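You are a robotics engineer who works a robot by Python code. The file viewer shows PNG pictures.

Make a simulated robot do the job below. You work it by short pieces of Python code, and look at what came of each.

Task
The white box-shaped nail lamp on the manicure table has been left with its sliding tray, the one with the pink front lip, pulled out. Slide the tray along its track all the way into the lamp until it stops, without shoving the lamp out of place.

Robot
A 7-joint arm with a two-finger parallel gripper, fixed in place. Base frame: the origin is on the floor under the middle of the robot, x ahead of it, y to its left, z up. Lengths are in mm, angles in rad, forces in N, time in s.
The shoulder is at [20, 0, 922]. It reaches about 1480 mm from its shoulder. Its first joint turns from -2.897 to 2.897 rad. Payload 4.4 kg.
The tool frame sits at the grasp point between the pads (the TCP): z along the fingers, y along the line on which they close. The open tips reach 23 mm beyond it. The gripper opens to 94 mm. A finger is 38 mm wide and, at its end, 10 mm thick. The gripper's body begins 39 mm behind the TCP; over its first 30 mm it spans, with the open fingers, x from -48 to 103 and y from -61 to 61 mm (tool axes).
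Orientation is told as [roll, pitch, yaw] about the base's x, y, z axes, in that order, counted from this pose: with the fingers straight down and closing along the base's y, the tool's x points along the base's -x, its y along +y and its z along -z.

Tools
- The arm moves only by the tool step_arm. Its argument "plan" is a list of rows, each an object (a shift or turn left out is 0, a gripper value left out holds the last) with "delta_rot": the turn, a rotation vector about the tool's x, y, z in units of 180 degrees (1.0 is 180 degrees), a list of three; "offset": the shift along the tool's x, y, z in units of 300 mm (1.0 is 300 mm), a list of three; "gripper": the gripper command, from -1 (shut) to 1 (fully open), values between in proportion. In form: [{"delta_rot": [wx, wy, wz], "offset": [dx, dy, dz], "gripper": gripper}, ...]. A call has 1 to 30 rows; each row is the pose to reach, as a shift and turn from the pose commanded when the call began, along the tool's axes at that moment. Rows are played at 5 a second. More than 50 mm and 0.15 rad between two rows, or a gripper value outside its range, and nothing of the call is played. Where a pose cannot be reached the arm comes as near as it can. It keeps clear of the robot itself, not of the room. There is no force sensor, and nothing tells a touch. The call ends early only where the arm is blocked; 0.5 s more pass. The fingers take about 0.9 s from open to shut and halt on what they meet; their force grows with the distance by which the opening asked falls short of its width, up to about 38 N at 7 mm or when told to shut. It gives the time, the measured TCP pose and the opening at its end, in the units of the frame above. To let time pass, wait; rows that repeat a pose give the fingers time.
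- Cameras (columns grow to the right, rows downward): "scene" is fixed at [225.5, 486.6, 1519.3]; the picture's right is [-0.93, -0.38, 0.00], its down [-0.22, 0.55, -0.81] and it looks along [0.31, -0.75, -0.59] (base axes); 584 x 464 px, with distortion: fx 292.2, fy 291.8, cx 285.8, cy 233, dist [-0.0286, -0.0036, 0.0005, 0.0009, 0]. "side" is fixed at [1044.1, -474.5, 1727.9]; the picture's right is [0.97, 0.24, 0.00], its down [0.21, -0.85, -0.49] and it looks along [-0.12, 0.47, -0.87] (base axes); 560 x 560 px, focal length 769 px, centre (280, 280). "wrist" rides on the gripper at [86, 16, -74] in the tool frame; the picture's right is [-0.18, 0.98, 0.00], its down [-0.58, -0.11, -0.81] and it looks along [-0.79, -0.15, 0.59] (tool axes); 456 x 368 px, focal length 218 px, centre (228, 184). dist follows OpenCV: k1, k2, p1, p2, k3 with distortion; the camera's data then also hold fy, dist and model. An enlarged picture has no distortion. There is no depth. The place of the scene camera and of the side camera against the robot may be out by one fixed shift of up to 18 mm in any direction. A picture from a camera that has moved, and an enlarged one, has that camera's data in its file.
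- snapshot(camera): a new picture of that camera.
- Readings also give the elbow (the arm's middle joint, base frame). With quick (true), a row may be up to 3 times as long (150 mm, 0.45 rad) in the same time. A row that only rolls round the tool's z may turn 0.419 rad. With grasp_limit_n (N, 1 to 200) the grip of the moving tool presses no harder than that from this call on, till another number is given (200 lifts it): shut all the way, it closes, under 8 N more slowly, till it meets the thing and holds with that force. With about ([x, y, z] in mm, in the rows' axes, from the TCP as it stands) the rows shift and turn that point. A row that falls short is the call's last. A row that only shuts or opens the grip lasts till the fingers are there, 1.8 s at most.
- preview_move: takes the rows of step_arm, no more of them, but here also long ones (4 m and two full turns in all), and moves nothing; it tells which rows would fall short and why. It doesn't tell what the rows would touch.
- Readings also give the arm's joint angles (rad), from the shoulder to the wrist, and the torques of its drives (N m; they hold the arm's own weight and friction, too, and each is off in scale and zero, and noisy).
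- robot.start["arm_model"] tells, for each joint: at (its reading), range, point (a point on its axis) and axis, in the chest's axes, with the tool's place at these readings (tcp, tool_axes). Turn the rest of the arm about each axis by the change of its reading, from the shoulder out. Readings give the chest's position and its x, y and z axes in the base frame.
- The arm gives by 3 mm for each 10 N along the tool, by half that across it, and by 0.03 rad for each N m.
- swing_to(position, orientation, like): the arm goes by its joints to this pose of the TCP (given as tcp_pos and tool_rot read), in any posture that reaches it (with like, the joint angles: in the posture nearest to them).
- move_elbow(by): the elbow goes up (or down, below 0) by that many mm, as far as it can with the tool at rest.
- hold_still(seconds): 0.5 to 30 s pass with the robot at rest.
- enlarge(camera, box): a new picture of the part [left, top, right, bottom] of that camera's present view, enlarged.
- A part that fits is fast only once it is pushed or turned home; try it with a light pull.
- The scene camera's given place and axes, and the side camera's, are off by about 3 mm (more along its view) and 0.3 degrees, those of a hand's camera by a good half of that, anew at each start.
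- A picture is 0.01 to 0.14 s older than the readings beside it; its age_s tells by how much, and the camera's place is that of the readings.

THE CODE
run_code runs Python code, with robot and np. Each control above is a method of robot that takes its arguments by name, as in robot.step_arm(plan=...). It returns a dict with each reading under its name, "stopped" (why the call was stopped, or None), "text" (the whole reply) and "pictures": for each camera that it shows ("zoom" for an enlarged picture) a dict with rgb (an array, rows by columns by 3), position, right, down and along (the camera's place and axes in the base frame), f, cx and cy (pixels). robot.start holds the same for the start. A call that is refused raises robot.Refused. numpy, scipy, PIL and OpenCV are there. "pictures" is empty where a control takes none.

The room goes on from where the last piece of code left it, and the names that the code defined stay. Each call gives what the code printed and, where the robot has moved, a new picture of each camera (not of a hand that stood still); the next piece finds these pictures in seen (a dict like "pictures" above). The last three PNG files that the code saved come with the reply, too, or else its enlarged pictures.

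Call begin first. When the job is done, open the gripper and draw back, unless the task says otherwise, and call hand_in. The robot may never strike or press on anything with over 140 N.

Request:
begin()

```text
The code runs in /workdir/runs/start0.
time_s: 0.0
tcp_pos: [640.6, -539.5, 1083.4]
tool_rot: [0.0, -0.001, 0.001]
width: 94.0
joint angles: [0.716, 0.213, 0.232, 1.66, 0.0, 1.035, -0.716]
joint torques: [-0.01, -47.76, -39.23, -26.87, 0.25, -0.63, -0.13]
elbow: [214.9, -169.1, 1537.1]
chest position: [-0.0, -0.1, 922.2]
chest axes: [[1.0, -0.0002, 0.0], [0.0002, 1.0, 0.0], [0.0, 0.0, 1.0]]
at 0 s; pictures: scene, wrist, side
```

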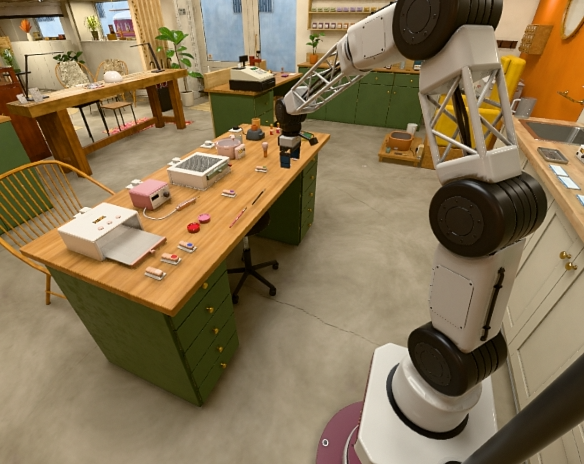

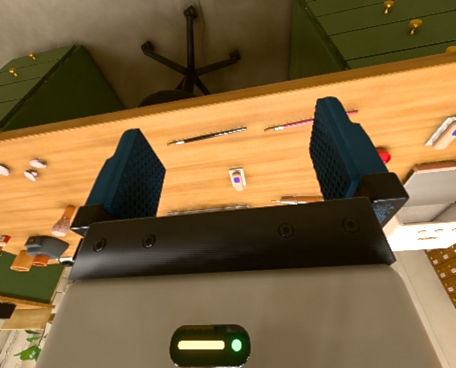

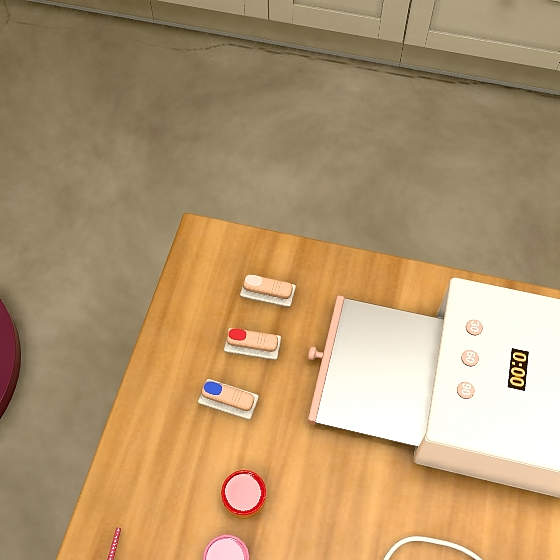

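```python
print(robot.start.keys())
for k,v in robot.start.items():
    if k!='pictures': print(k,v)
for c,p in robot.start['pictures'].items():
    print(c,{k:v for k,v in p.items() if k!='rgb'})
z1=robot.enlarge(camera='scene',box=[40,180,200,300])
z2=robot.enlarge(camera='side',box=[280,260,560,510])
for z in (z1,z2):
    print({k:v for k,v in z['pictures']['zoom'].items() if k!='rgb'}, z['pictures']['zoom']['rgb'].shape)
```

```text
dict_keys(['stopped', 'text', 'time_s', 'tcp_pos', 'tool_rot', 'width', 'joint angles', 'joint torques', 'elbow', 'chest position', 'chest axes', 'pictures', 'arm_model'])
stopped None
text time_s: 0.0
tcp_pos: [640.6, -539.5, 1083.4]
tool_rot: [0.0, -0.001, 0.001]
width: 94.0
joint angles: [0.716, 0.213, 0.232, 1.66, 0.0, 1.035, -0.716]
joint torques: [-0.01, -47.76, -39.23, -26.87, 0.25, -0.63, -0.13]
elbow: [214.9, -169.1, 1537.1]
chest position: [-0.0, -0.1, 922.2]
chest axes: [[1.0, -0.0002, 0.0], [0.0002, 1.0, 0.0], [0.0, 0.0, 1.0]]
time_s 0.0
tcp_pos [640.6, -539.5, 1083.4]
tool_rot [0.0, -0.001, 0.001]
width 94.0
joint angles [0.716, 0.213, 0.232, 1.66, 0.0, 1.035, -0.716]
joint torques [-0.01, -47.76, -39.23, -26.87, 0.25, -0.63, -0.13]
elbow [214.9, -169.1, 1537.1]
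chest position [-0.0, -0.1, 922.2]
chest axes [[1.0, -0.0002, 0.0], [0.0002, 1.0, 0.0], [0.0, 0.0, 1.0]]
arm_model {'at': [0.71628, 0.2131, 0.233, 1.66051, 0.0, 1.03498, -0.71611], 'range': [[-2.86234, 2.86234], [-1.46608, 2.05949], [-0.45379, 1.65806], [0.03491, 2.56563], [-2.86234, 2.86234], [-2.00713, 2.00713], [-3.00197, 3.00197]], 'point': [[20.0, 0.0, -221.9], [20.0, 0.0, 0.0], [73.9, -46.9, 330.4], [217.2, -171.7, 614.2], [365.5, -300.8, 554.3], [640.7, -540.4, 337.7], [640.7, -540.4, 267.7]], 'axis': [[0.0, 0.0, -1.0], [0.6566, 0.7542, 0.0], [0.6566, 0.7542, 0.0], [0.6566, 0.7542, 0.0], [0.6485, -0.5646, -0.5105], [0.6566, 0.7542, -0.0001], [0.0, -0.0001, -1.0]], 'slides': [False, False, False, False, False, False, False], 'tcp': [640.7, -540.4, 160.7], 'tool_axes': [[-1.0, 0.0002, 0.0], [0.0002, 1.0, -0.0001], [0.0, -0.0001, -1.0]]}
scene {'position': array([ 225.5,  486.6, 1519.3]), 'right': array([-0.9257, -0.3782,  0.    ]), 'down': array([-0.2234,  0.5467, -0.807 ]), 'along': array([ 0.3052, -0.747 , -0.5906]), 'f': 292.2, 'cx': 285.8, 'cy': 233.0, 'fy': 291.8, 'dist': array([-0.0286, -0.0036,  0.0005,  0.0009,  0.    ]), 'model': 'radial', 'age_s': 0.095}
wrist {'position': array([ 553.9, -524. , 1158.3]), 'right': array([0.1836, 0.983 , 0.001 ]), 'down': array([ 0.5826, -0.1097,  0.8053]), 'along': array([ 0.7918, -0.1473, -0.5929]), 'f': 217.5, 'cx': 228.0, 'cy': 184.0, 'age_s': 0.055}
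side {'position': array([1044.1, -474.5, 1727.9]), 'right': array([0.9711, 0.2385, 0.    ]), 'down': array([ 0.2083, -0.8481, -0.4871]), 'along': array([-0.1162,  0.473 , -0.8734]), 'f': 769.3, 'cx': 280.0, 'cy': 280.0, 'age_s': 0.06}
{'position': array([ 225.5,  486.6, 1519.3]), 'right': array([-0.9257, -0.3782,  0.    ]), 'down': array([-0.2234,  0.5467, -0.807 ]), 'along': array([ 0.3052, -0.747 , -0.5906]), 'f': 1024.4, 'cx': 885.7, 'cy': 206.1, 'age_s': 0.095} (462, 584, 3)
{'position': array([1044.1, -474.5, 1727.9]), 'right': array([0.9711, 0.2385, 0.    ]), 'down': array([ 0.2083, -0.8481, -0.4871]), 'along': array([-0.1162,  0.473 , -0.8734]), 'f': 1538.6, 'cx': 0.0, 'cy': 70.0, 'age_s': 0.06} (560, 560, 3)
at 0 s; pictures: 002_zoom.png, 003_zoom.png
```

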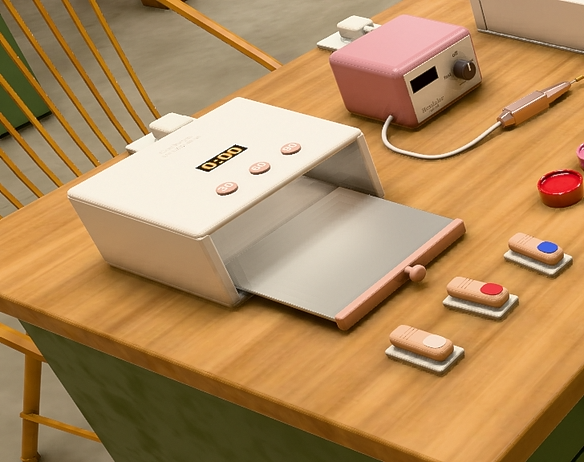

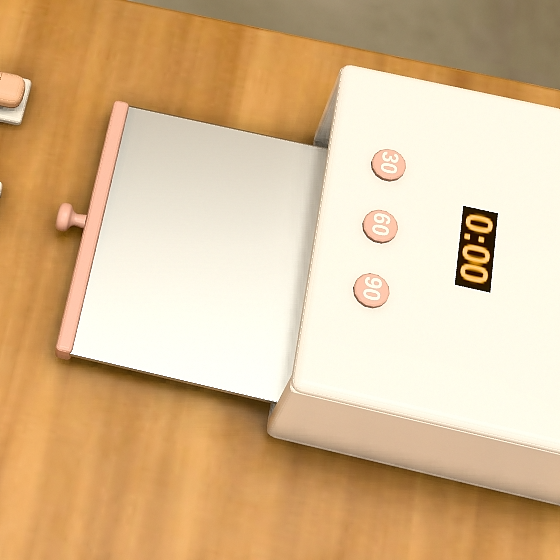

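```python
from PIL import Image
import cv2
def ray(p,u,v):
    if 'dist' in p and p.get('dist') is not None:
        K=np.array([[p['f'],0,p['cx']],[0,p.get('fy',p['f']),p['cy']],[0,0,1]])
        x,y=cv2.undistortPoints(np.array([[[u,v]]],float),K,np.array(p['dist'])).ravel()
    else:
        x,y=(u-p['cx'])/p['f'],(v-p['cy'])/p['f']
    d=np.array(p['along'])+x*np.array(p['right'])+y*np.array(p['down'])
    return np.array(p['position'],float),d/np.linalg.norm(d)
def tri(*rs):
    A=np.zeros((3,3));b=np.zeros(3)
    for o,d in rs:
        M=np.eye(3)-np.outer(d,d);A+=M;b+=M@o
    X=np.linalg.solve(A,b)
    return X,[float(np.linalg.norm(np.cross(X-o,d))) for o,d in rs]
def onz(r,z):
    o,d=r;return o+d*(z-o[2])/d[2]
def proj(p,X):
    q=np.array(X)-p['position'];z=q@p['along']
    return np.array([p['cx']+p['f']*(q@p['right'])/z,p['cy']+p['f']*(q@p['down'])/z])
np.set_printoptions(precision=1,suppress=True)
a=z1['pictures']['zoom'];b=z2['pictures']['zoom']
for n,pa,pb in [('knob',(418,273),(65,217)),('lipL top',(340,320),(121,103)),('lipR top',(461,221),(63,350)),('lamp top front L',(203,237),(344,67)),('lamp top front R',(360,131),(292,390)),('b30',(227,187),(389,164)),('b60',(260,167),(380,226)),('b90',(291,148),(371,290)),('lamp bottom front R',(385,197),(270,433))]:
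    print(n,*tri(ray(a,*pa),ray(b,*pb)))
z3=robot.enlarge(camera='scene',box=[85,215,185,295])
z4=robot.enlarge(camera='side',box=[290,280,460,450])
```

```text
knob [988.3 -86.  833.9] [2.9156050762865187, 2.91560507628652]
lipL top [1006.2    0.9  835.7] [3.270142751428906, 3.2701427514287933]
lipR top [1006.2 -172.3  836.2] [3.0916354252294185, 3.0916354252295917]
lamp top front L [1135.1   15.3  912. ] [4.341135134030448, 4.3411351340300754]
lamp top front R [1136.2 -189.7  912.8] [1.414069336702444, 1.4140693367023718]
b30 [1169.   -46.8  921.3] [2.718380045849858, 2.718380045849697]
b60 [1168.8  -86.7  920.8] [2.645245280319192, 2.6452452803192124]
b90 [1168.6 -126.3  920.6] [2.6697629123562656, 2.669762912356402]
lamp bottom front R [1136.1 -188.9  822.8] [3.5681638369642736, 3.568163836964558]
at 0 s; pictures: 004_zoom.png, 005_zoom.png
```

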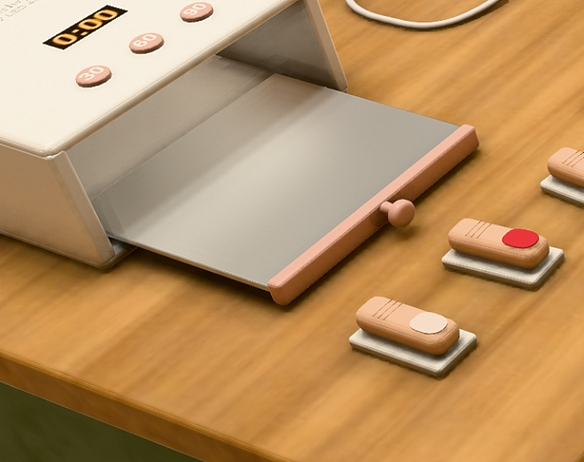

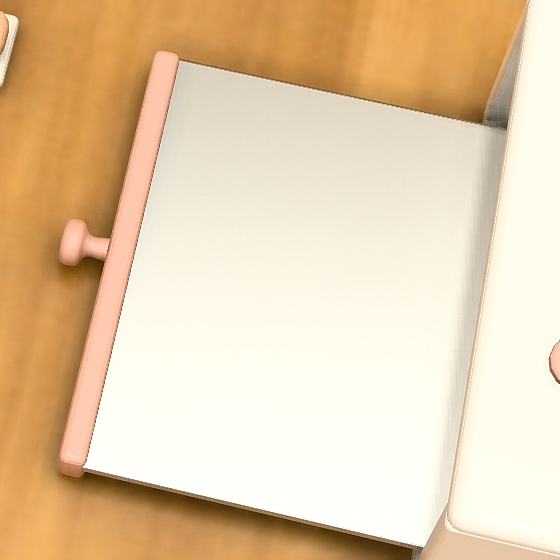

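```python
from scipy.spatial.transform import Rotation as Rot
R0=np.diag([-1.,1,-1])
def Rof(rpy): return Rot.from_euler('xyz',rpy).as_matrix()@R0
def rpyof(R): return Rot.from_matrix(R@R0.T).as_euler('xyz')
cmd={'p':np.array(robot.start['tcp_pos'],float),'R':Rof(robot.start['tool_rot'])}
def rows_to(p,R=None,step=30,rstep=0.1,grip=None):
    if R is None: R=cmd['R']
    d=cmd['R'].T@(np.array(p,float)-cmd['p']); w=Rot.from_matrix(cmd['R'].T@R).as_rotvec()
    n=max(1,int(np.ceil(max(np.linalg.norm(d)/step,np.linalg.norm(w)/rstep))))
    rows=[]
    for i in range(1,n+1):
        r={'offset':list(map(float,d*i/n/300)),'delta_rot':list(map(float,w*i/n/np.pi))}
        if grip is not None: r['gripper']=grip
        rows.append(r)
    return rows
def go(p,R=None,step=30,rstep=0.1,grip=None,**kw):
    if R is None: R=cmd['R']
    rows=rows_to(p,R,step,rstep,grip)
    assert len(rows)<=30,len(rows)
    r=robot.step_arm(plan=rows,**kw)
    cmd['p']=np.array(p,float);cmd['R']=R
    print('t',r['time_s'],'stopped',r['stopped'],'pos',r['tcp_pos'],'rot',r['tool_rot'],'w',r['width'])
    return r
base_side=robot.enlarge(camera='side',box=[280,260,560,510])['pictures']['zoom']
base_full=robot.start['pictures']
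print(robot.preview_move(plan=rows_to([940,-86,1040],Rof([0,0,0])))['text'])
r=go([940,-86,1040],Rof([0,0,0]))
print(r['text'])
w1=r['pictures']['wrist']
```

```text
every row is in reach
t 4.3 stopped None pos [938.9, -85.7, 1040.7] rot [-0.002, 0.001, 0.001] w 94.0
time_s: 4.3
tcp_pos: [938.9, -85.7, 1040.7]
tool_rot: [-0.002, 0.001, 0.001]
width: 94.0
joint angles: [0.094, 0.374, 0.243, 1.475, -0.002, 1.052, -0.093]
joint torques: [0.43, -56.89, -42.43, -26.51, 0.47, -0.68, -0.1]
elbow: [374.9, -33.1, 1484.0]
joints allow a turn about the tool's z of: [2.967, -2.793]
chest position: [-0.0, -0.1, 922.2]
chest axes: [[1.0, 0.0001, 0.0], [-0.0001, 1.0, 0.0], [0.0, 0.0, 1.0]]
Traceback (most recent call last):
  File "code3", line 30, in <module>
    w1=r['pictures']['wrist']
       ~~~~~~~~~~~~~^^^^^^^^^
KeyError: 'wrist'
at 4 s; pictures: scene, wrist, side, 006_zoom.png
```

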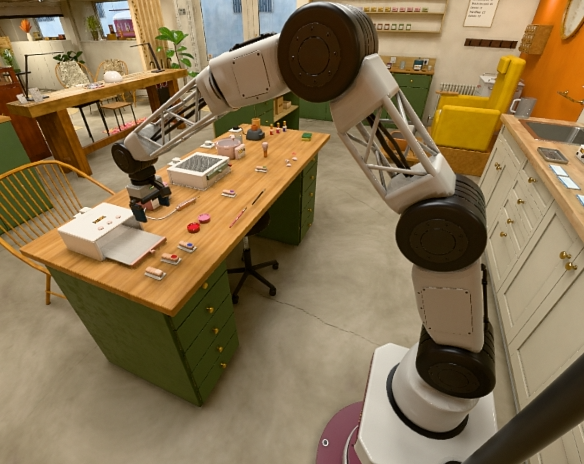

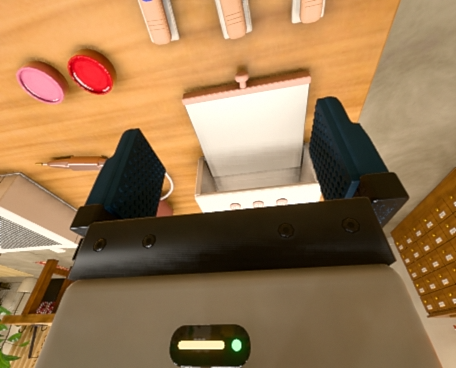

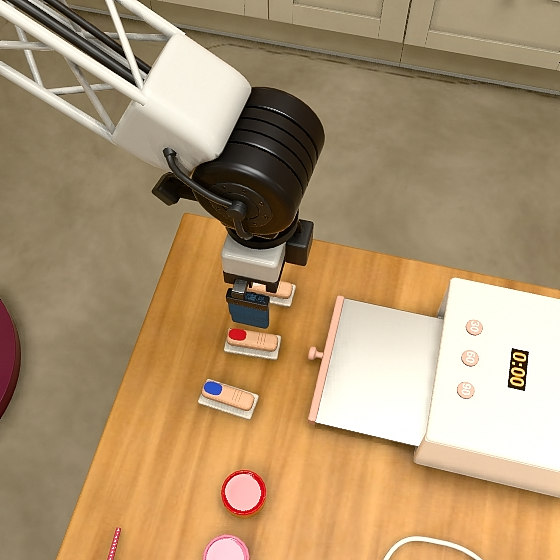

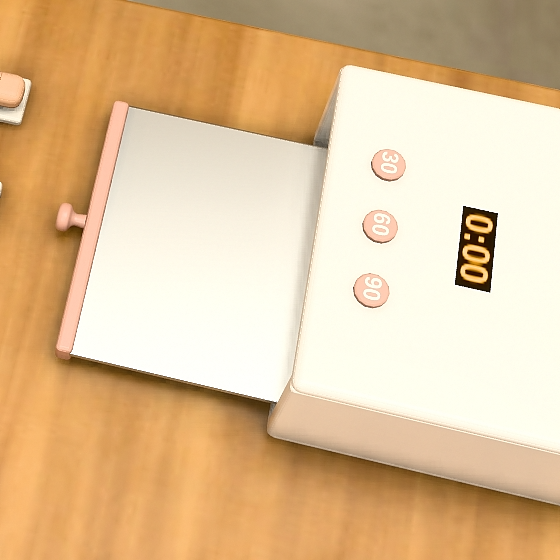

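```python
def zoom(c,box):
    return robot.enlarge(camera=c,box=box)['pictures']['zoom']
w1=zoom('wrist',[170,50,330,220])
s1=zoom('side',[140,160,330,350])
c1=zoom('scene',[100,130,210,240])
for p in (w1,s1,c1): print({k:v for k,v in p.items() if k!='rgb'},p['rgb'].shape)
```

```text
{'position': array([ 852.6,  -70.5, 1114.1]), 'right': array([ 0.2,  1. , -0. ]), 'down': array([ 0.6, -0.1,  0.8]), 'along': array([ 0.8, -0.1, -0.6]), 'f': 470.9, 'cx': 180.4, 'cy': 290.1, 'age_s': 0.025} (368, 456, 3)
{'position': array([1044.1, -474.5, 1727.9]), 'right': array([1. , 0.2, 0. ]), 'down': array([ 0.2, -0.8, -0.5]), 'along': array([-0.1,  0.5, -0.9]), 'f': 2267.4, 'cx': 412.6, 'cy': 353.7, 'age_s': 0.096} (560, 560, 3)
{'position': array([ 225.5,  486.6, 1519.3]), 'right': array([-0.9, -0.4,  0. ]), 'down': array([-0.2,  0.5, -0.8]), 'along': array([ 0.3, -0.7, -0.6]), 'f': 1203.6, 'cx': 838.4, 'cy': 433.1, 'age_s': 0.065} (462, 584, 3)
at 4 s; pictures: 010_zoom.png, 011_zoom.png, 012_zoom.png
```

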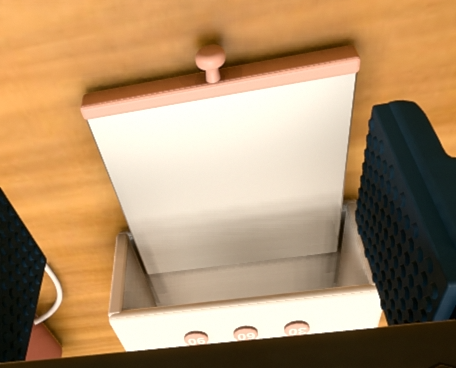

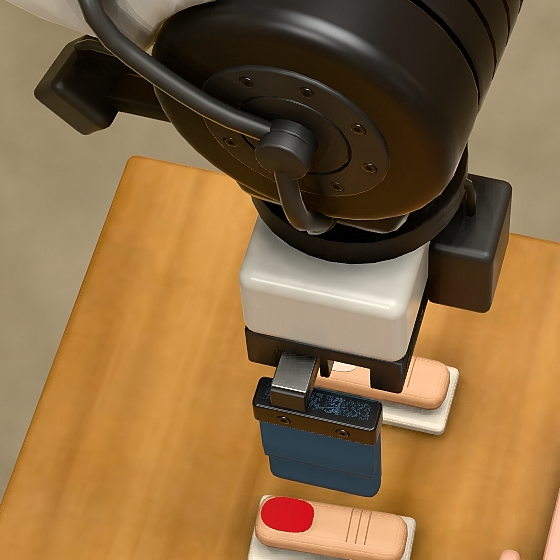

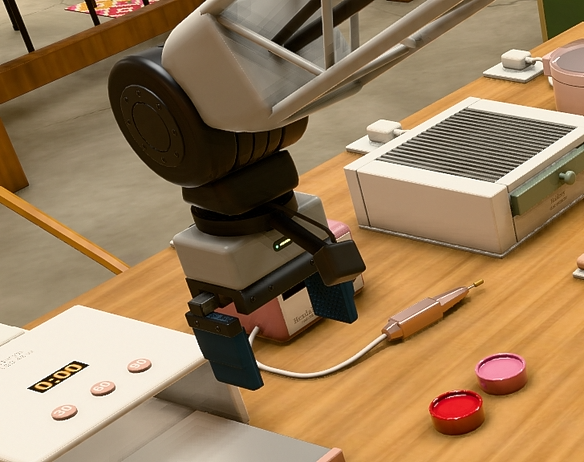

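```python
def save(p,name,scale=1):
    im=Image.fromarray(p['rgb'] if isinstance(p,dict) else p)
    if scale!=1: im=im.resize((int(im.width*scale),int(im.height*scale)),Image.LANCZOS)
    im.save(name)
r=go([900,-86,930])
w2=zoom('wrist',[130,60,350,238])
save(w2,'w2.png',2)
r=go([1010,-86,950])
w3=zoom('wrist',[100,0,380,226])
save(w3,'w3.png',2)
save(w1,'w1.png',2)
```

```text
t 5.6 stopped None pos [900.0, -87.6, 929.6] rot [0.0, -0.003, 0.001] w 94.0
t 6.8 stopped None pos [1010.8, -86.5, 948.9] rot [0.0, 0.001, 0.001] w 94.0
at 7 s; pictures: scene, wrist, side, w2.png, w3.png, w1.png
```

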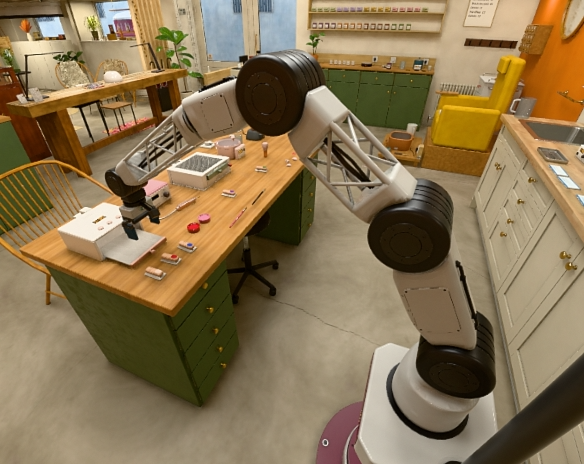

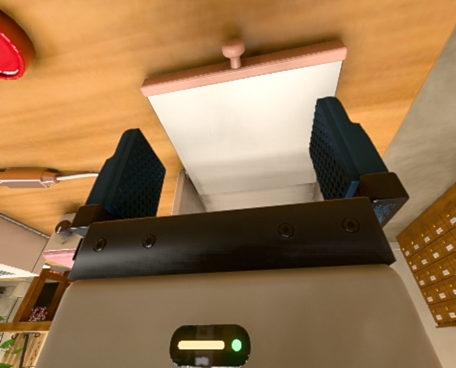

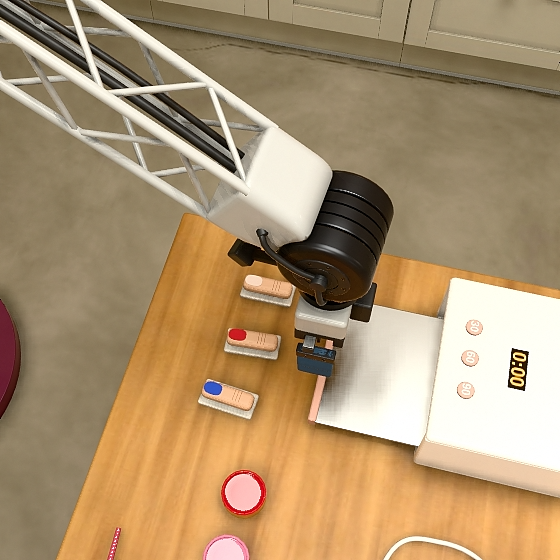

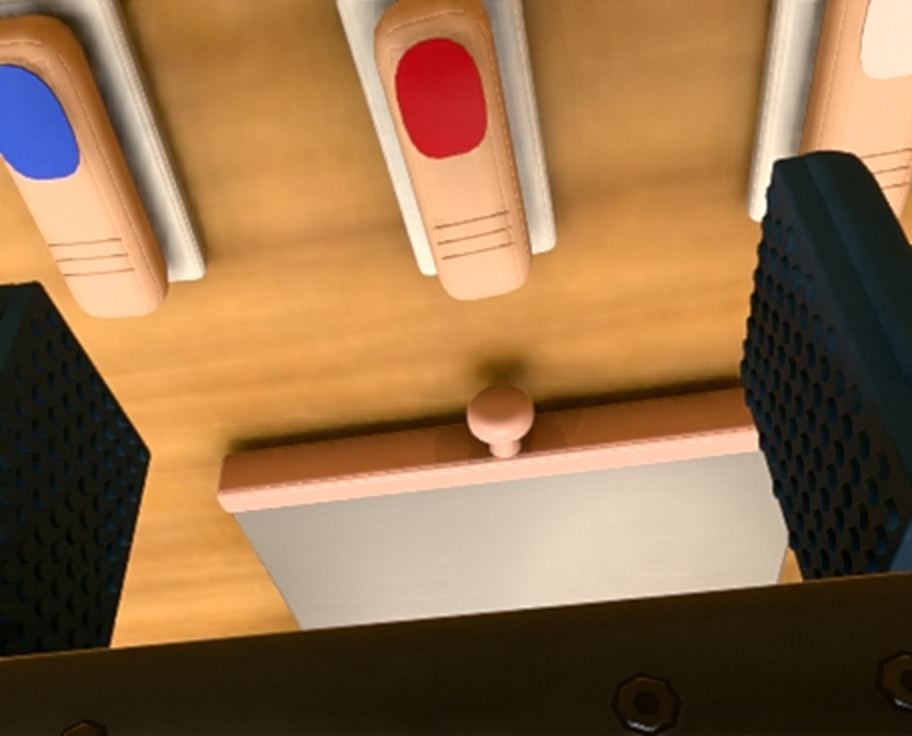

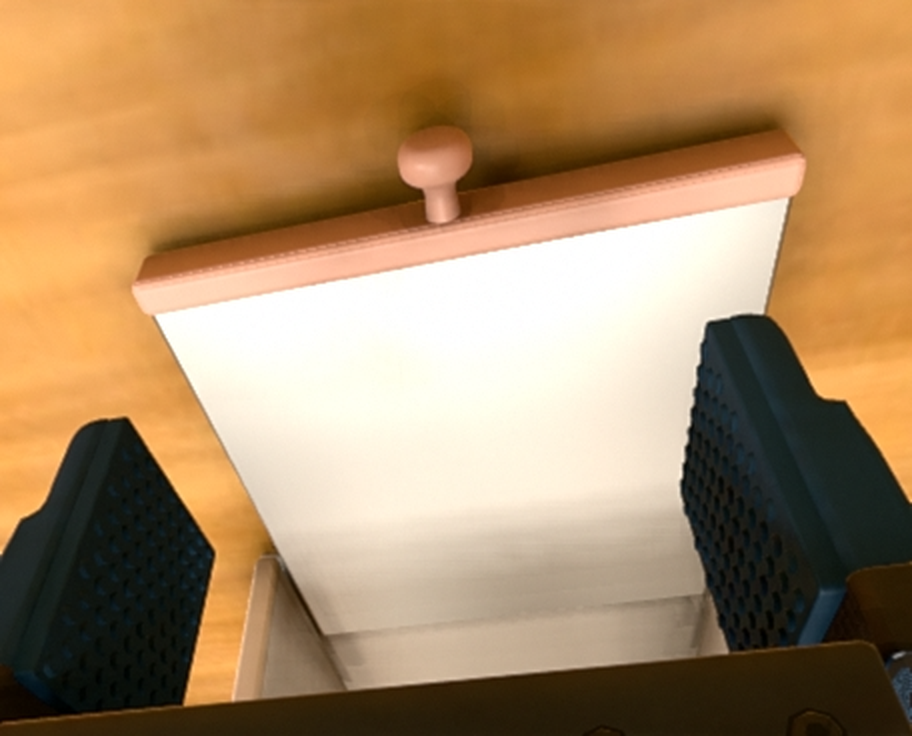

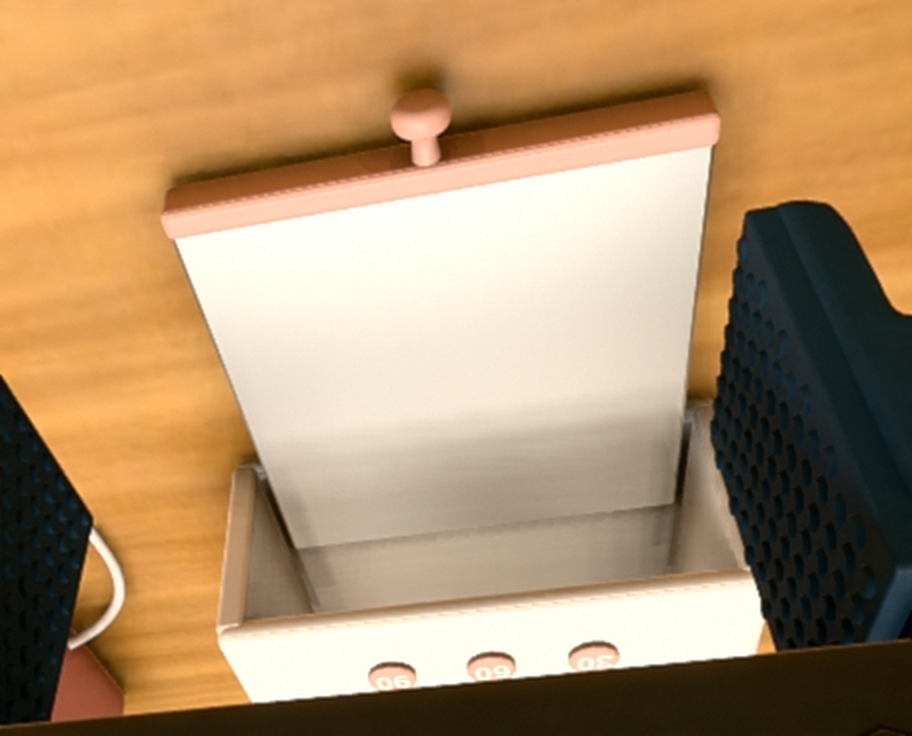

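```python
h=lambda p,u,v: ray(p,u/2,v/2)
print('knob',*tri(h(w1,421,115),h(w2,501,415),h(w3,435,157)))
print('lip R top-front',*tri(h(w1,164,213),h(w2,219,492),h(w3,133,288)))
print('lip R top-back',*tri(h(w1,171,238),h(w2,230,513),h(w3,147,316)))
print('lip R bottom-front',*tri(h(w1,171,190),h(w2,227,456),h(w3,148,257)))
print('lip L top-front',*tri(h(w1,719,115),h(w3,805,157)))
print('lip L bottom-front',*tri(h(w1,706,90),h(w3,782,128)))
print('lamp R bottom',*tri(h(w1,236,466),h(w3,258,557)))
print('tray back R',*tri(h(w1,297,547),h(w3,325,634)))
print('tray back L',*tri(h(w1,675,504),h(w3,703,594)))
A=z3['pictures']['zoom'];B=z4['pictures']['zoom']
print('knob w/ side',*tri(h(w1,421,115),h(w2,501,415),h(w3,435,157),ray(B,74,242)))
print('knob w/ scene',*tri(h(w1,421,115),h(w2,501,415),h(w3,435,157),ray(A,401,213)))
print('b60',*tri(h(w1,491,666),ray(b,380,226)))
print('lamp top R',*tri(h(w1,219,630),ray(b,292,390)))
```

```text
knob [998.5 -79.3 835.1] [0.748000532877329, 0.8123279913173592, 0.7703199301354673]
lip R top-front [1013.8 -165.8  838.2] [1.149908577486689, 0.6327459208498064, 1.4260211375615213]
lip R top-back [1021.3 -165.1  840.7] [1.093911799394346, 1.0421761035268282, 1.0730186587301858]
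lip R bottom-front [1013.5 -164.7  824.4] [0.517550897224781, 0.5540256175110188, 0.5828246081343744]
lip L top-front [1016.9    9.4  831.5] [0.6029009953907047, 0.6029009953906179]
lip L bottom-front [1016.2    8.5  816.4] [0.157054064939618, 0.15705406493963883]
lamp R bottom [1139.5 -179.7  830.3] [0.6018568219330019, 0.6018568219329377]
tray back R [1185.3 -162.9  842. ] [0.4909811003388283, 0.4909811003386999]
tray back L [1194.9    8.5  835.2] [0.862420944982891, 0.8624209449828132]
knob w/ side [994.6 -80.6 838.6] [1.6968332171979714, 2.298400982539302, 3.122989395314021, 6.2819531222857545]
knob w/ scene [993.3 -81.  837.9] [3.1179331936274917, 3.1293242158343673, 4.645196742139191, 10.315686780198305]
b60 [1171.7  -81.6  921.6] [3.1036756588840815, 3.103675658884084]
lamp top R [1139.9 -184.3  912. ] [4.450514199340818, 4.450514199340925]
at 7 s; pictures: none, as the robot has not moved
```

```python
def sh(p,d):
    q=dict(p);q['position']=np.array(p['position'])+d;return q
K=np.array([998.5,-79.3,835.1])
Kf,_=tri(ray(A,401,213),ray(B,74,242)); d=K-Kf; print('shift',d)
# per-camera shift so that knob ray passes through K
def fix(p,uv):
    o,dd=ray(sh(p,d),*uv); e=(K-o)-dd*((K-o)@dd); return d+e
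dS=fix(B,(74,242)); dC=fix(A,(401,213)); print(dS,dC)
T=np.array([938.9,-85.7,1040.7])
for n,q in [('tip-',[-19,-57,-23]),('tip+',[19,-57,-23]),('tipin-',[-19,-47,-23]),('tipin+',[19,-47,-23])]:
    print(n,proj(sh(s1,dS),T+q))
for n,q in [('tip-',[-19,57,-23]),('tip+',[19,57,-23]),('tipin-',[-19,47,-23]),('tipin+',[19,47,-23])]:
    print(n,proj(sh(c1,dC),T+q))
S0=sh(base_full['side'],dS);C0=sh(base_full['scene'],dC)
print('table corner',*tri(ray(S0,184,213),ray(C0,170,312)))
print('red nail',*tri(h(w2,441,98),ray(S0,237,335),ray(sh(A,dC),520,238)))
print('red finger end',*tri(h(w2,486,297),ray(S0,279,344)))
print('red base corner',*tri(h(w2,555,250),ray(sh(A,dC),443,257)))
for z in (912,916): print('lamp back',onz(ray(sh(a,dC),68,196),z),onz(ray(sh(a,dC),238,97),z),'front',onz(ray(sh(a,dC),203,237),z),onz(ray(sh(a,dC),360,131),z))
def ony(r,y):
    o,dd=r;return o+dd*(y-o[1])/dd[1]
for yy in (-15,-25):
  for uv in [(495,258),(489,311),(432,303)]:
    print('box',yy,ony(ray(sh(s1,dS),*uv),T[1]+yy)-T)
```

```text
shift [10.   6.3  1.5]
[8.2 4.6 0.9] [11.9  8.   2.1]
tip- [267.9 472. ]
tip+ [373.4 495.5]
tipin- [275.5 447.2]
tipin+ [380.5 470.4]
tip- [256.1 390.1]
tip+ [216.9 379.4]
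tipin- [265.9 383.2]
tipin+ [226.9 372.6]
table corner [772.2 102.3 812.5] [2.592259017184569, 2.5922590171844666]
red nail [901.2 -80.6 844.4] [0.448076888023738, 0.8487519316319357, 0.6171495107154179]
red finger end [954.6 -77.7 837.6] [0.054187451047182394, 0.054187451047251034]
red base corner [950.5 -60.7 829. ] [0.47322551502922916, 0.473225515029334]
lamp back [1331.9   23.4  912. ] [1341.5 -189.   912. ] front [1144.6   20.4  912. ] [1151.  -185.4  912. ]
lamp back [1324.7   26.5  916. ] [1334.3 -184.5  916. ] front [1138.7   23.6  916. ] [1145.  -180.9  916. ]
box -15 [ 49.4 -15.   79.6]
box -15 [ 48.4 -15.   46.1]
box -15 [ 29.2 -15.   43.5]
box -25 [ 51.1 -25.   96.1]
box -25 [ 50.2 -25.   63.5]
box -25 [ 31.5 -25.   60.9]
at 7 s; pictures: none, as the robot has not moved
```

```python
Bs=sh(B,dS)
for n,uvs in [('left edge',[(180,61),(505,128)]),('right edge',[(84,467),(420,546)]),('lip',[(180,61),(84,467)])]:
    P=[onz(ray(Bs,*uv),835) for uv in uvs]; v=P[1]-P[0]; print(n,P,np.degrees(np.arctan2(v[1],v[0])))
g32=32/94*2-1
r=go([986,-79,930],grip=g32)
r=go([986,-79,878],step=15)
w4=zoom('wrist',[130,30,350,208]);save(w4,'w4.png',2)
s4=zoom('side',[230,290,380,440]);save(s4,'s4.png')
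c4=zoom('scene',[110,205,200,285]);save(c4,'c4.png')
```

```text
left edge [array([1022.4,    7.3,  835. ]), array([1152.2,    8.6,  835. ])] 0.5655000658647932
right edge [array([1021.6, -165.8,  835. ]), array([1145.7, -165.8,  835. ])] 0.007211077803782562
lip [array([1022.4,    7.3,  835. ]), array([1021.6, -165.8,  835. ])] -90.24748596585582
t 7.7 stopped None pos [987.0, -80.9, 930.0] rot [0.0, -0.001, 0.001] w 32.1
t 9.0 stopped None pos [987.0, -80.1, 878.3] rot [0.0, -0.001, 0.001] w 32.1
at 9 s; pictures: scene, wrist, side, w4.png, s4.png, c4.png
```

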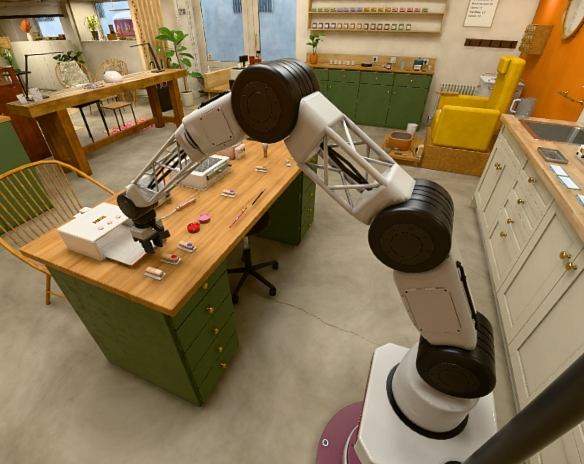

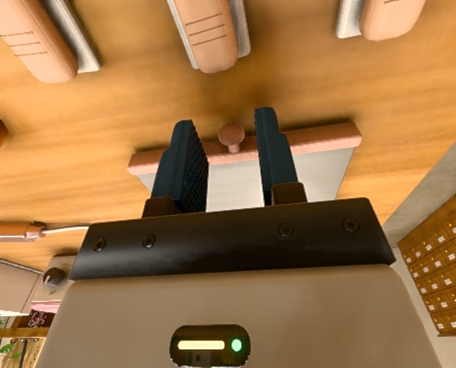

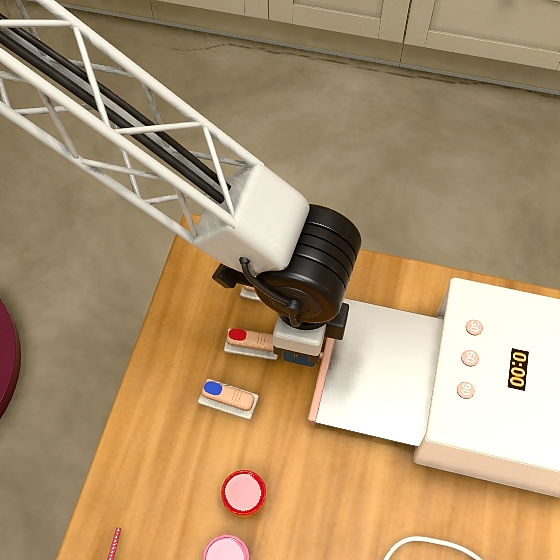

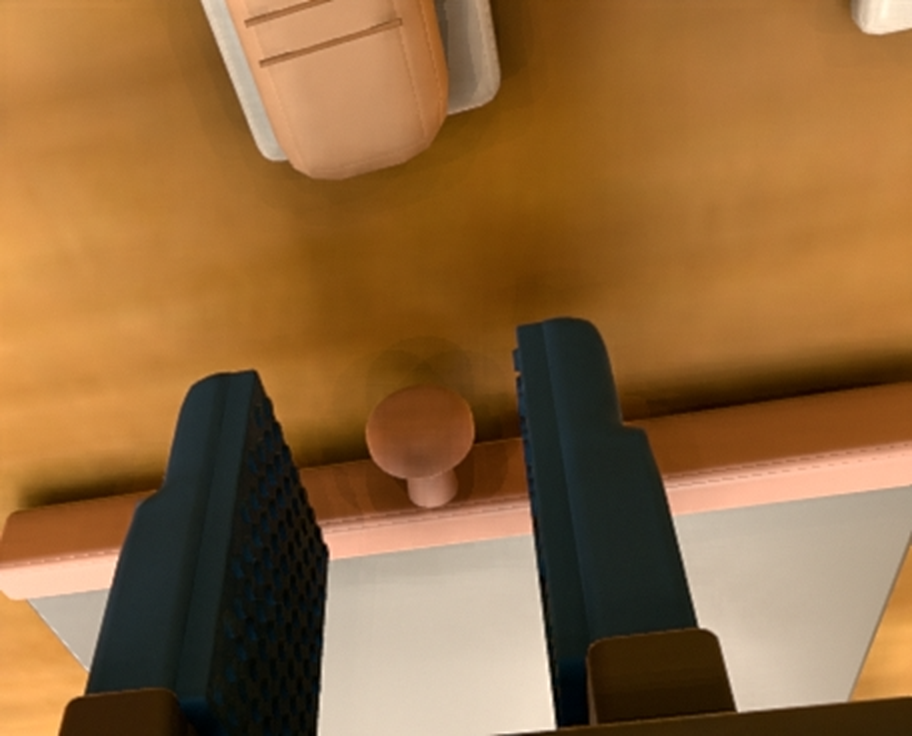

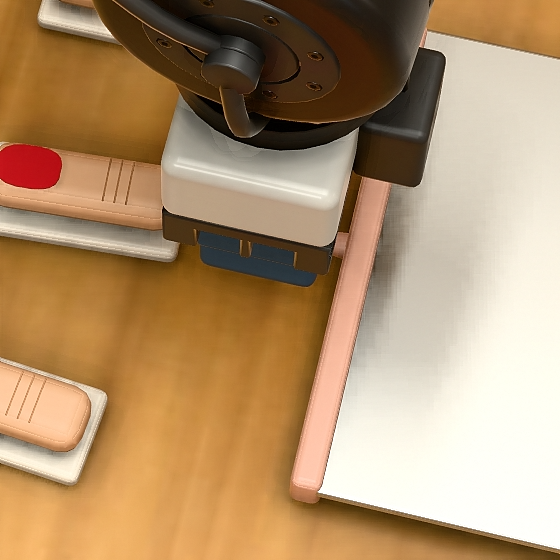

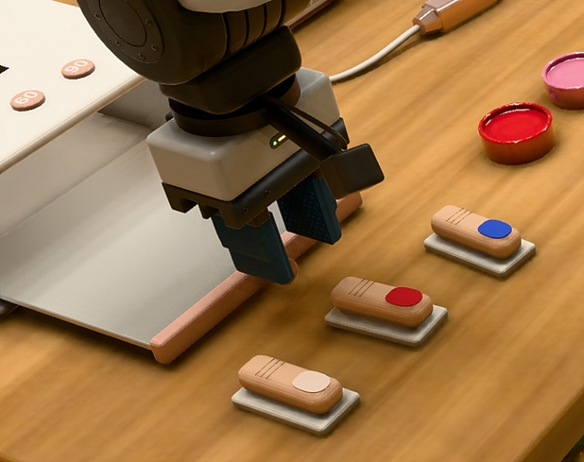

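```python
print('knob',*tri(h(w1,421,115),h(w2,501,415),h(w3,435,157),h(w4,420,432)))
print('lip R bottom-front',*tri(h(w1,171,190),h(w2,227,456),h(w3,148,257),h(w4,12,513)))
print('lip R top-back',*tri(h(w1,171,238),h(w2,230,513),h(w3,147,316),h(w4,20,600)))
print('base corner',*tri(h(w2,553,247),h(w4,496,96)))
print('base corner2',*tri(h(w2,424,273),h(w4,265,157)))
T=np.array([987,-80.1,878.3])
for q in ([-19,16,-23],[-19,-16,-23],[19,-16,-23]): print(q,2*proj(w4,T+q))
r=go([986,-79,853],step=5)
w5=zoom('wrist',[130,30,350,208]);save(w5,'w5.png',2)
c5=zoom('scene',[110,205,200,285]);save(c5,'c5.png')
print(r['joint torques'])
```

```text
knob [998.1 -79.3 836.5] [0.9574770320666994, 0.9978192574568433, 0.6711504967632064, 1.002127637561857]
lip R bottom-front [1012.9 -164.3  825.9] [0.6877476390906929, 0.8916483904691833, 0.43851002260272426, 0.9221790680187231]
lip R top-back [1021.5 -164.7  841.1] [1.6096593310705694, 0.824778671962561, 1.001094675897805, 1.5644237423519147]
base corner [956.4 -61.  821. ] [0.39713166167562475, 0.3971316616756242]
base corner2 [957.3 -93.4 823. ] [0.8674631877137036, 0.8674631877138772]
[-19, 16, -23] [500.2 323.7]
[-19, -16, -23] [252.8 363.4]
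[19, -16, -23] [327.4 555.3]
t 10.5 stopped None pos [985.5, -79.2, 853.9] rot [0.0, -0.001, 0.001] w 32.1
[0.25, -65.24, -45.32, -24.58, 0.41, -0.54, -0.16]
at 10 s; pictures: scene, wrist, side, w5.png, c5.png
```

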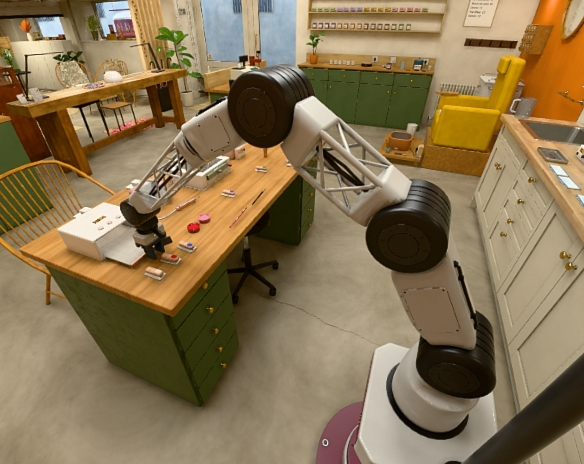

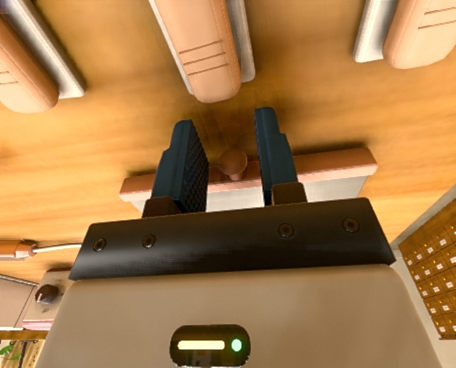

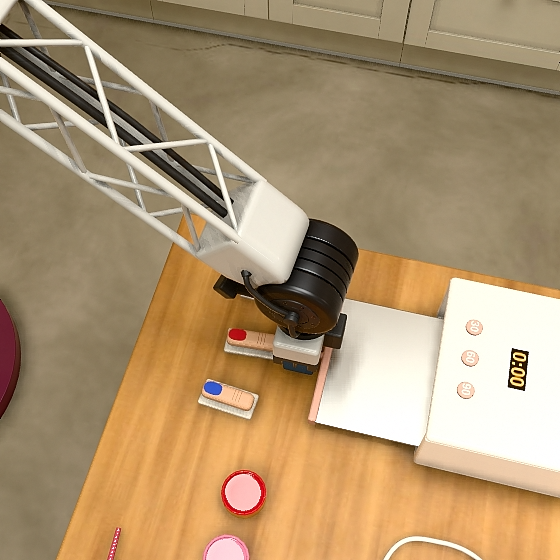

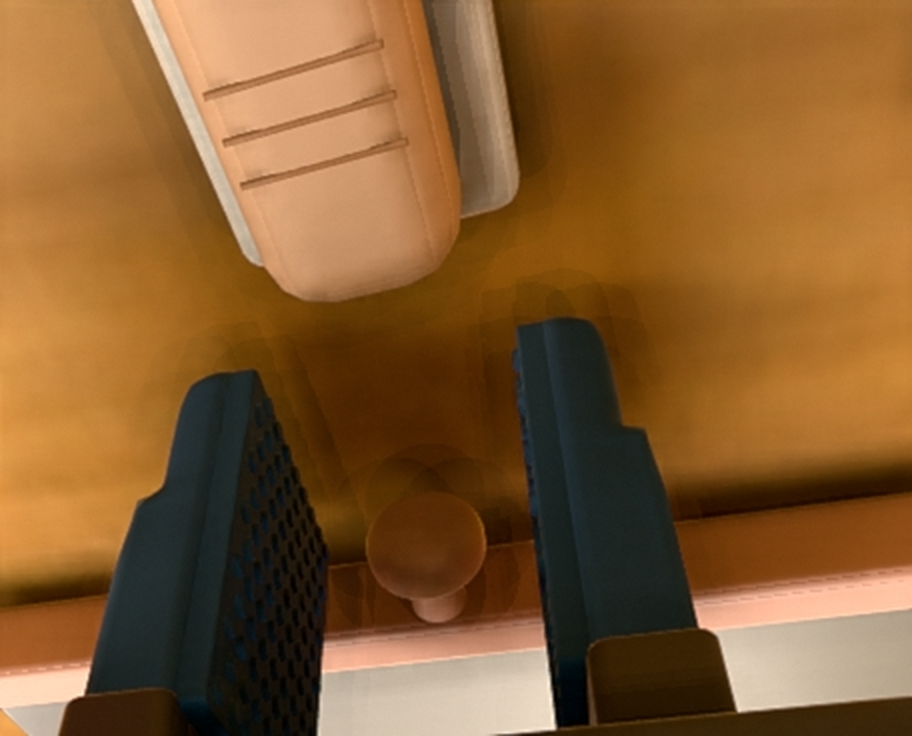

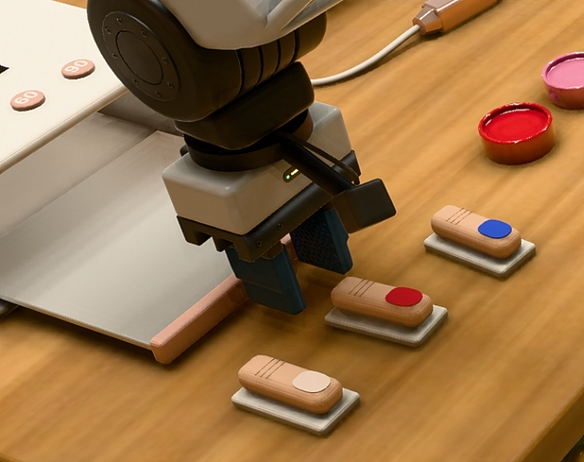

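```python
LB=[450,310,560,420]
ref=zoom('side',LB)
def gray(p): return cv2.cvtColor(p['rgb'],cv2.COLOR_RGB2GRAY).astype(np.float32)
def match(g0,g1,box):
    l,t,r_,b_=box
    m=cv2.matchTemplate(g1,g0[t:b_,l:r_],cv2.TM_CCOEFF_NORMED)
    y,x=np.unravel_index(m.argmax(),m.shape)
    f=lambda a,b,c:0.5*(a-c)/(a-2*b+c)
    dx=f(*m[y,x-1:x+2]) if 0<x<m.shape[1]-1 else 0; dy=f(*m[y-1:y+2,x]) if 0<y<m.shape[0]-1 else 0
    return x+dx-l,y+dy-t,m.max()
def lamp():
    p=zoom('side',LB);box=(270,170,420,440)
    dx,dy,q=match(gray(ref),gray(p),box)
    u,v=345,305
    D=onz(ray(p,u+dx,v+dy),916)-onz(ray(ref,u,v),916)
    print('lamp shift mm %.2f %.2f (q %.2f)'%(D[0],D[1],q)); return D
def lipx(show=None):
    p=zoom('side',[290,340,470,520]);ps=sh(p,dS)
    xs=np.arange(1000,1180,0.1);out=[]
    for y in (-150,-155,-160):
        uv=np.array([proj(ps,[x,y,840]) for x in xs],np.float32)
        c=cv2.remap(p['rgb'],uv[:,0][None],uv[:,1][None],cv2.INTER_LINEAR)[0].astype(float)
        pink=(c[:,0]-c[:,1]>25)&(c[:,2]/c[:,0]>0.55)&(c[:,2]/c[:,1]>0.78)
        i=np.where(pink)[0]
        out.append((round(xs[i[0]],1),round(xs[i[-1]],1)) if len(i) else None)
    print('lip',out)
    if show: save(p,show)
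    return out
lamp();lipx()
r=go([1010,-79,852.5],step=2)
lamp();lipx('l.png');print(r['joint torques'])
```

```text
lamp shift mm 0.00 0.00 (q 1.00)
lip [(np.float64(1012.4), np.float64(1022.0)), (np.float64(1012.4), np.float64(1151.9)), (np.float64(1012.4), np.float64(1179.9))]
t 13.3 stopped None pos [1010.9, -80.0, 852.3] rot [0.0, -0.001, 0.001] w 32.1
lamp shift mm 0.00 0.00 (q 1.00)
lip [(np.float64(1029.9), np.float64(1039.4)), (np.float64(1029.8), np.float64(1151.9)), (np.float64(1029.9), np.float64(1179.9))]
[0.85, -66.04, -46.12, -24.83, 0.27, -0.82, -0.17]
at 13 s; pictures: scene, wrist, side, l.png
```

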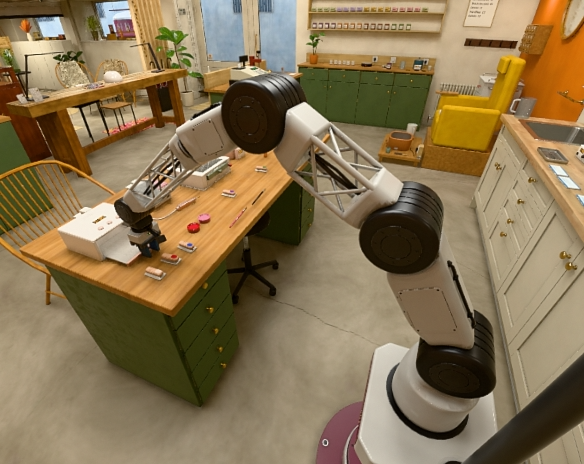

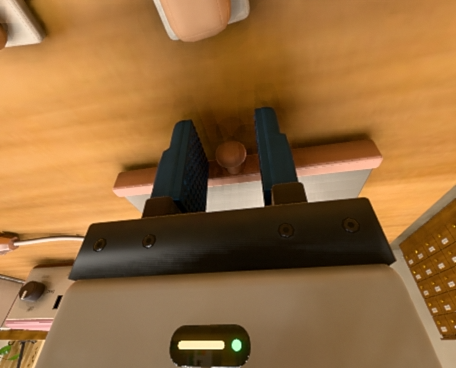

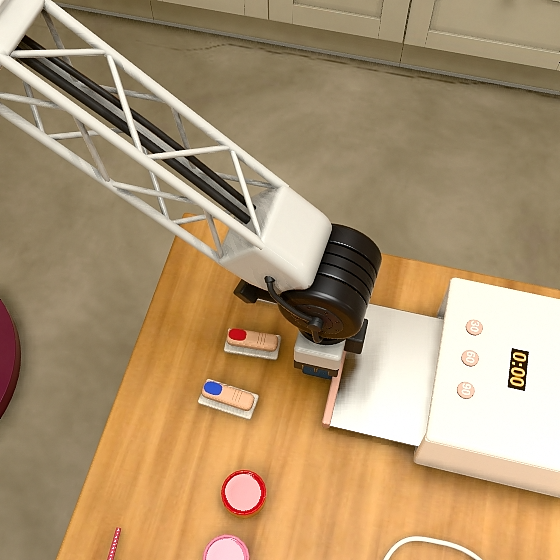

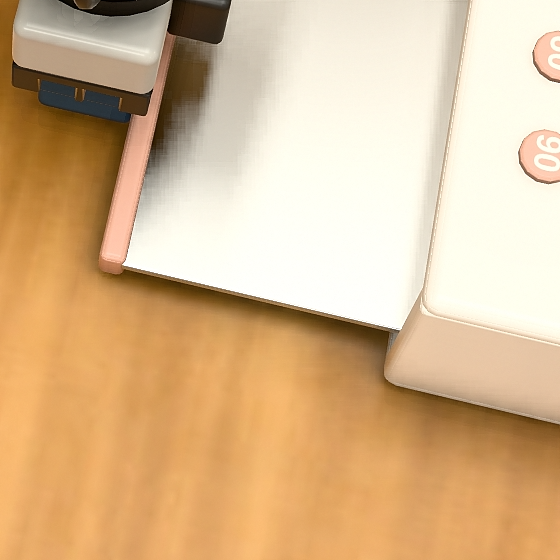

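```python
for x in (1020,1030,1040,1050,1060):
    r=go([x,-79,852.5],step=2.5)
    D=lamp();o=lipx()
    if np.linalg.norm(D)>0.4: break
c6=zoom('scene',[70,190,170,280]);save(c6,'c6.png')
s6=zoom('side',[300,260,500,460]);save(s6,'s6.png')
```

```text
t 14.4 stopped None pos [1020.5, -81.3, 852.1] rot [0.0, -0.001, 0.001] w 32.1
lamp shift mm 0.00 -0.00 (q 1.00)
lip [(np.float64(1039.0), np.float64(1152.7)), (np.float64(1039.0), np.float64(1151.8)), (np.float64(1038.9), np.float64(1179.9))]
t 15.5 stopped None pos [1028.8, -78.2, 853.1] rot [0.0, -0.001, 0.001] w 32.1
lamp shift mm 0.00 -0.00 (q 1.00)
lip [(np.float64(1048.5), np.float64(1152.8)), (np.float64(1048.5), np.float64(1152.1)), (np.float64(1048.4), np.float64(1179.9))]
t 16.7 stopped None pos [1040.6, -80.1, 851.7] rot [0.0, -0.001, 0.001] w 32.1
lamp shift mm 0.00 -0.00 (q 1.00)
lip [(np.float64(1059.7), np.float64(1152.8)), (np.float64(1059.8), np.float64(1151.9)), (np.float64(1059.7), np.float64(1179.9))]
t 17.8 stopped None pos [1049.9, -80.2, 851.4] rot [0.0, -0.001, 0.001] w 32.1
lamp shift mm 0.00 -0.00 (q 1.00)
lip [(np.float64(1069.1), np.float64(1152.7)), (np.float64(1069.1), np.float64(1152.0)), (np.float64(1069.1), np.float64(1179.9))]
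t 18.9 stopped None pos [1059.7, -80.7, 850.3] rot [0.0, 0.001, 0.001] w 32.1
lamp shift mm 0.00 -0.00 (q 1.00)
lip [(np.float64(1078.9), np.float64(1152.9)), (np.float64(1078.9), np.float64(1152.1)), (np.float64(1078.9), np.float64(1179.9))]
at 19 s; pictures: scene, wrist, side, c6.png, s6.png
```

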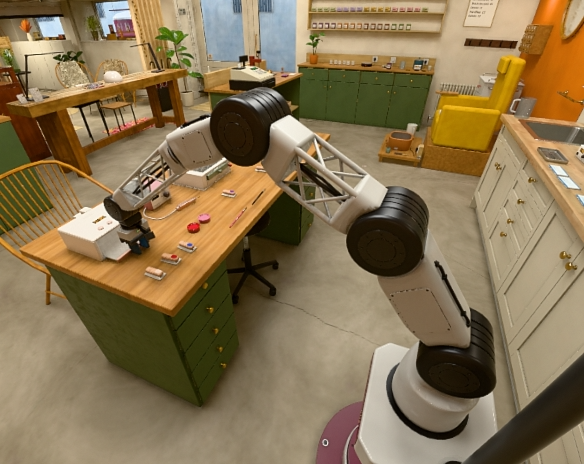

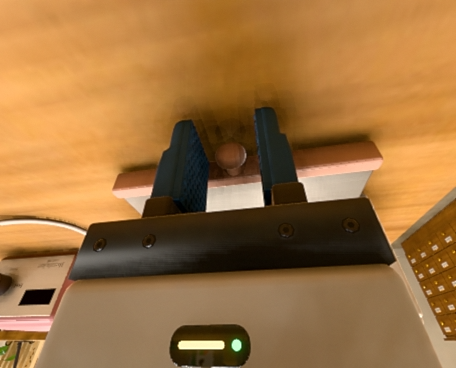

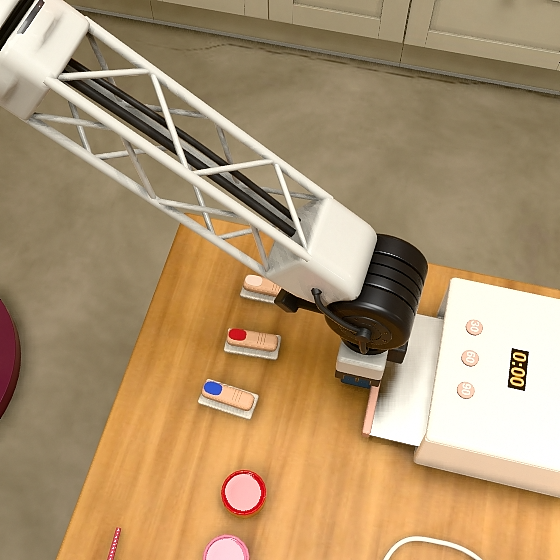

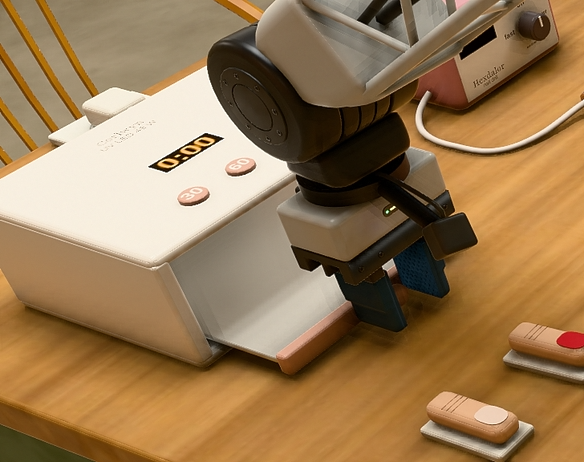

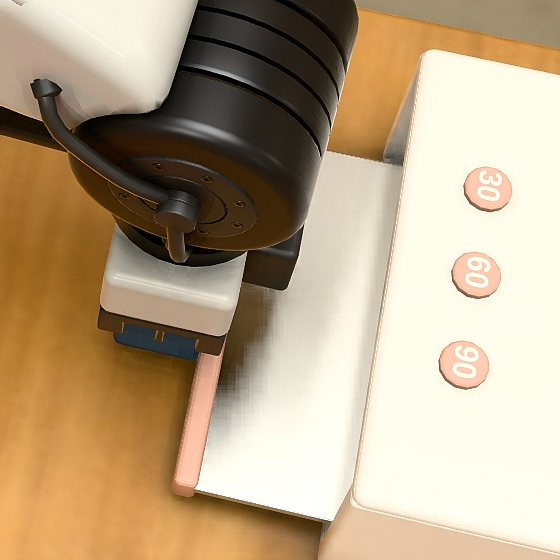

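```python
r=go([1020,-79,858],step=6)
Rt=Rof([0,-np.radians(17),0])
r=go([1020,-79,864],Rt,rstep=0.05)
r=robot.step_arm(plan=[{'gripper':-1}]*3);print(r['width'])
r=go([1024,-79,855.5],step=2)
print(r['joint torques'])
lamp();lipx()
w7=zoom('wrist',[130,30,350,208]);save(w7,'w7.png',2)
c7=zoom('scene',[100,205,180,275]);save(c7,'c7.png')
s7=zoom('side',[290,300,440,450]);save(s7,'s7.png')
```

```text
t 20.8 stopped None pos [1018.8, -79.8, 856.5] rot [0.0, -0.001, 0.001] w 32.1
t 22.4 stopped None pos [1019.1, -79.3, 864.3] rot [0.003, -0.297, -0.002] w 32.1
0.0
t 24.9 stopped None pos [1025.0, -79.8, 855.6] rot [0.003, -0.295, -0.001] w 0.0
[-0.15, -65.52, -45.32, -24.7, 0.44, -1.04, -0.08]
lamp shift mm 0.00 -0.00 (q 1.00)
lip [(np.float64(1078.9), np.float64(1153.0)), (np.float64(1079.0), np.float64(1152.3)), (np.float64(1078.9), np.float64(1179.9))]
at 25 s; pictures: scene, wrist, side, w7.png, c7.png, s7.png
```

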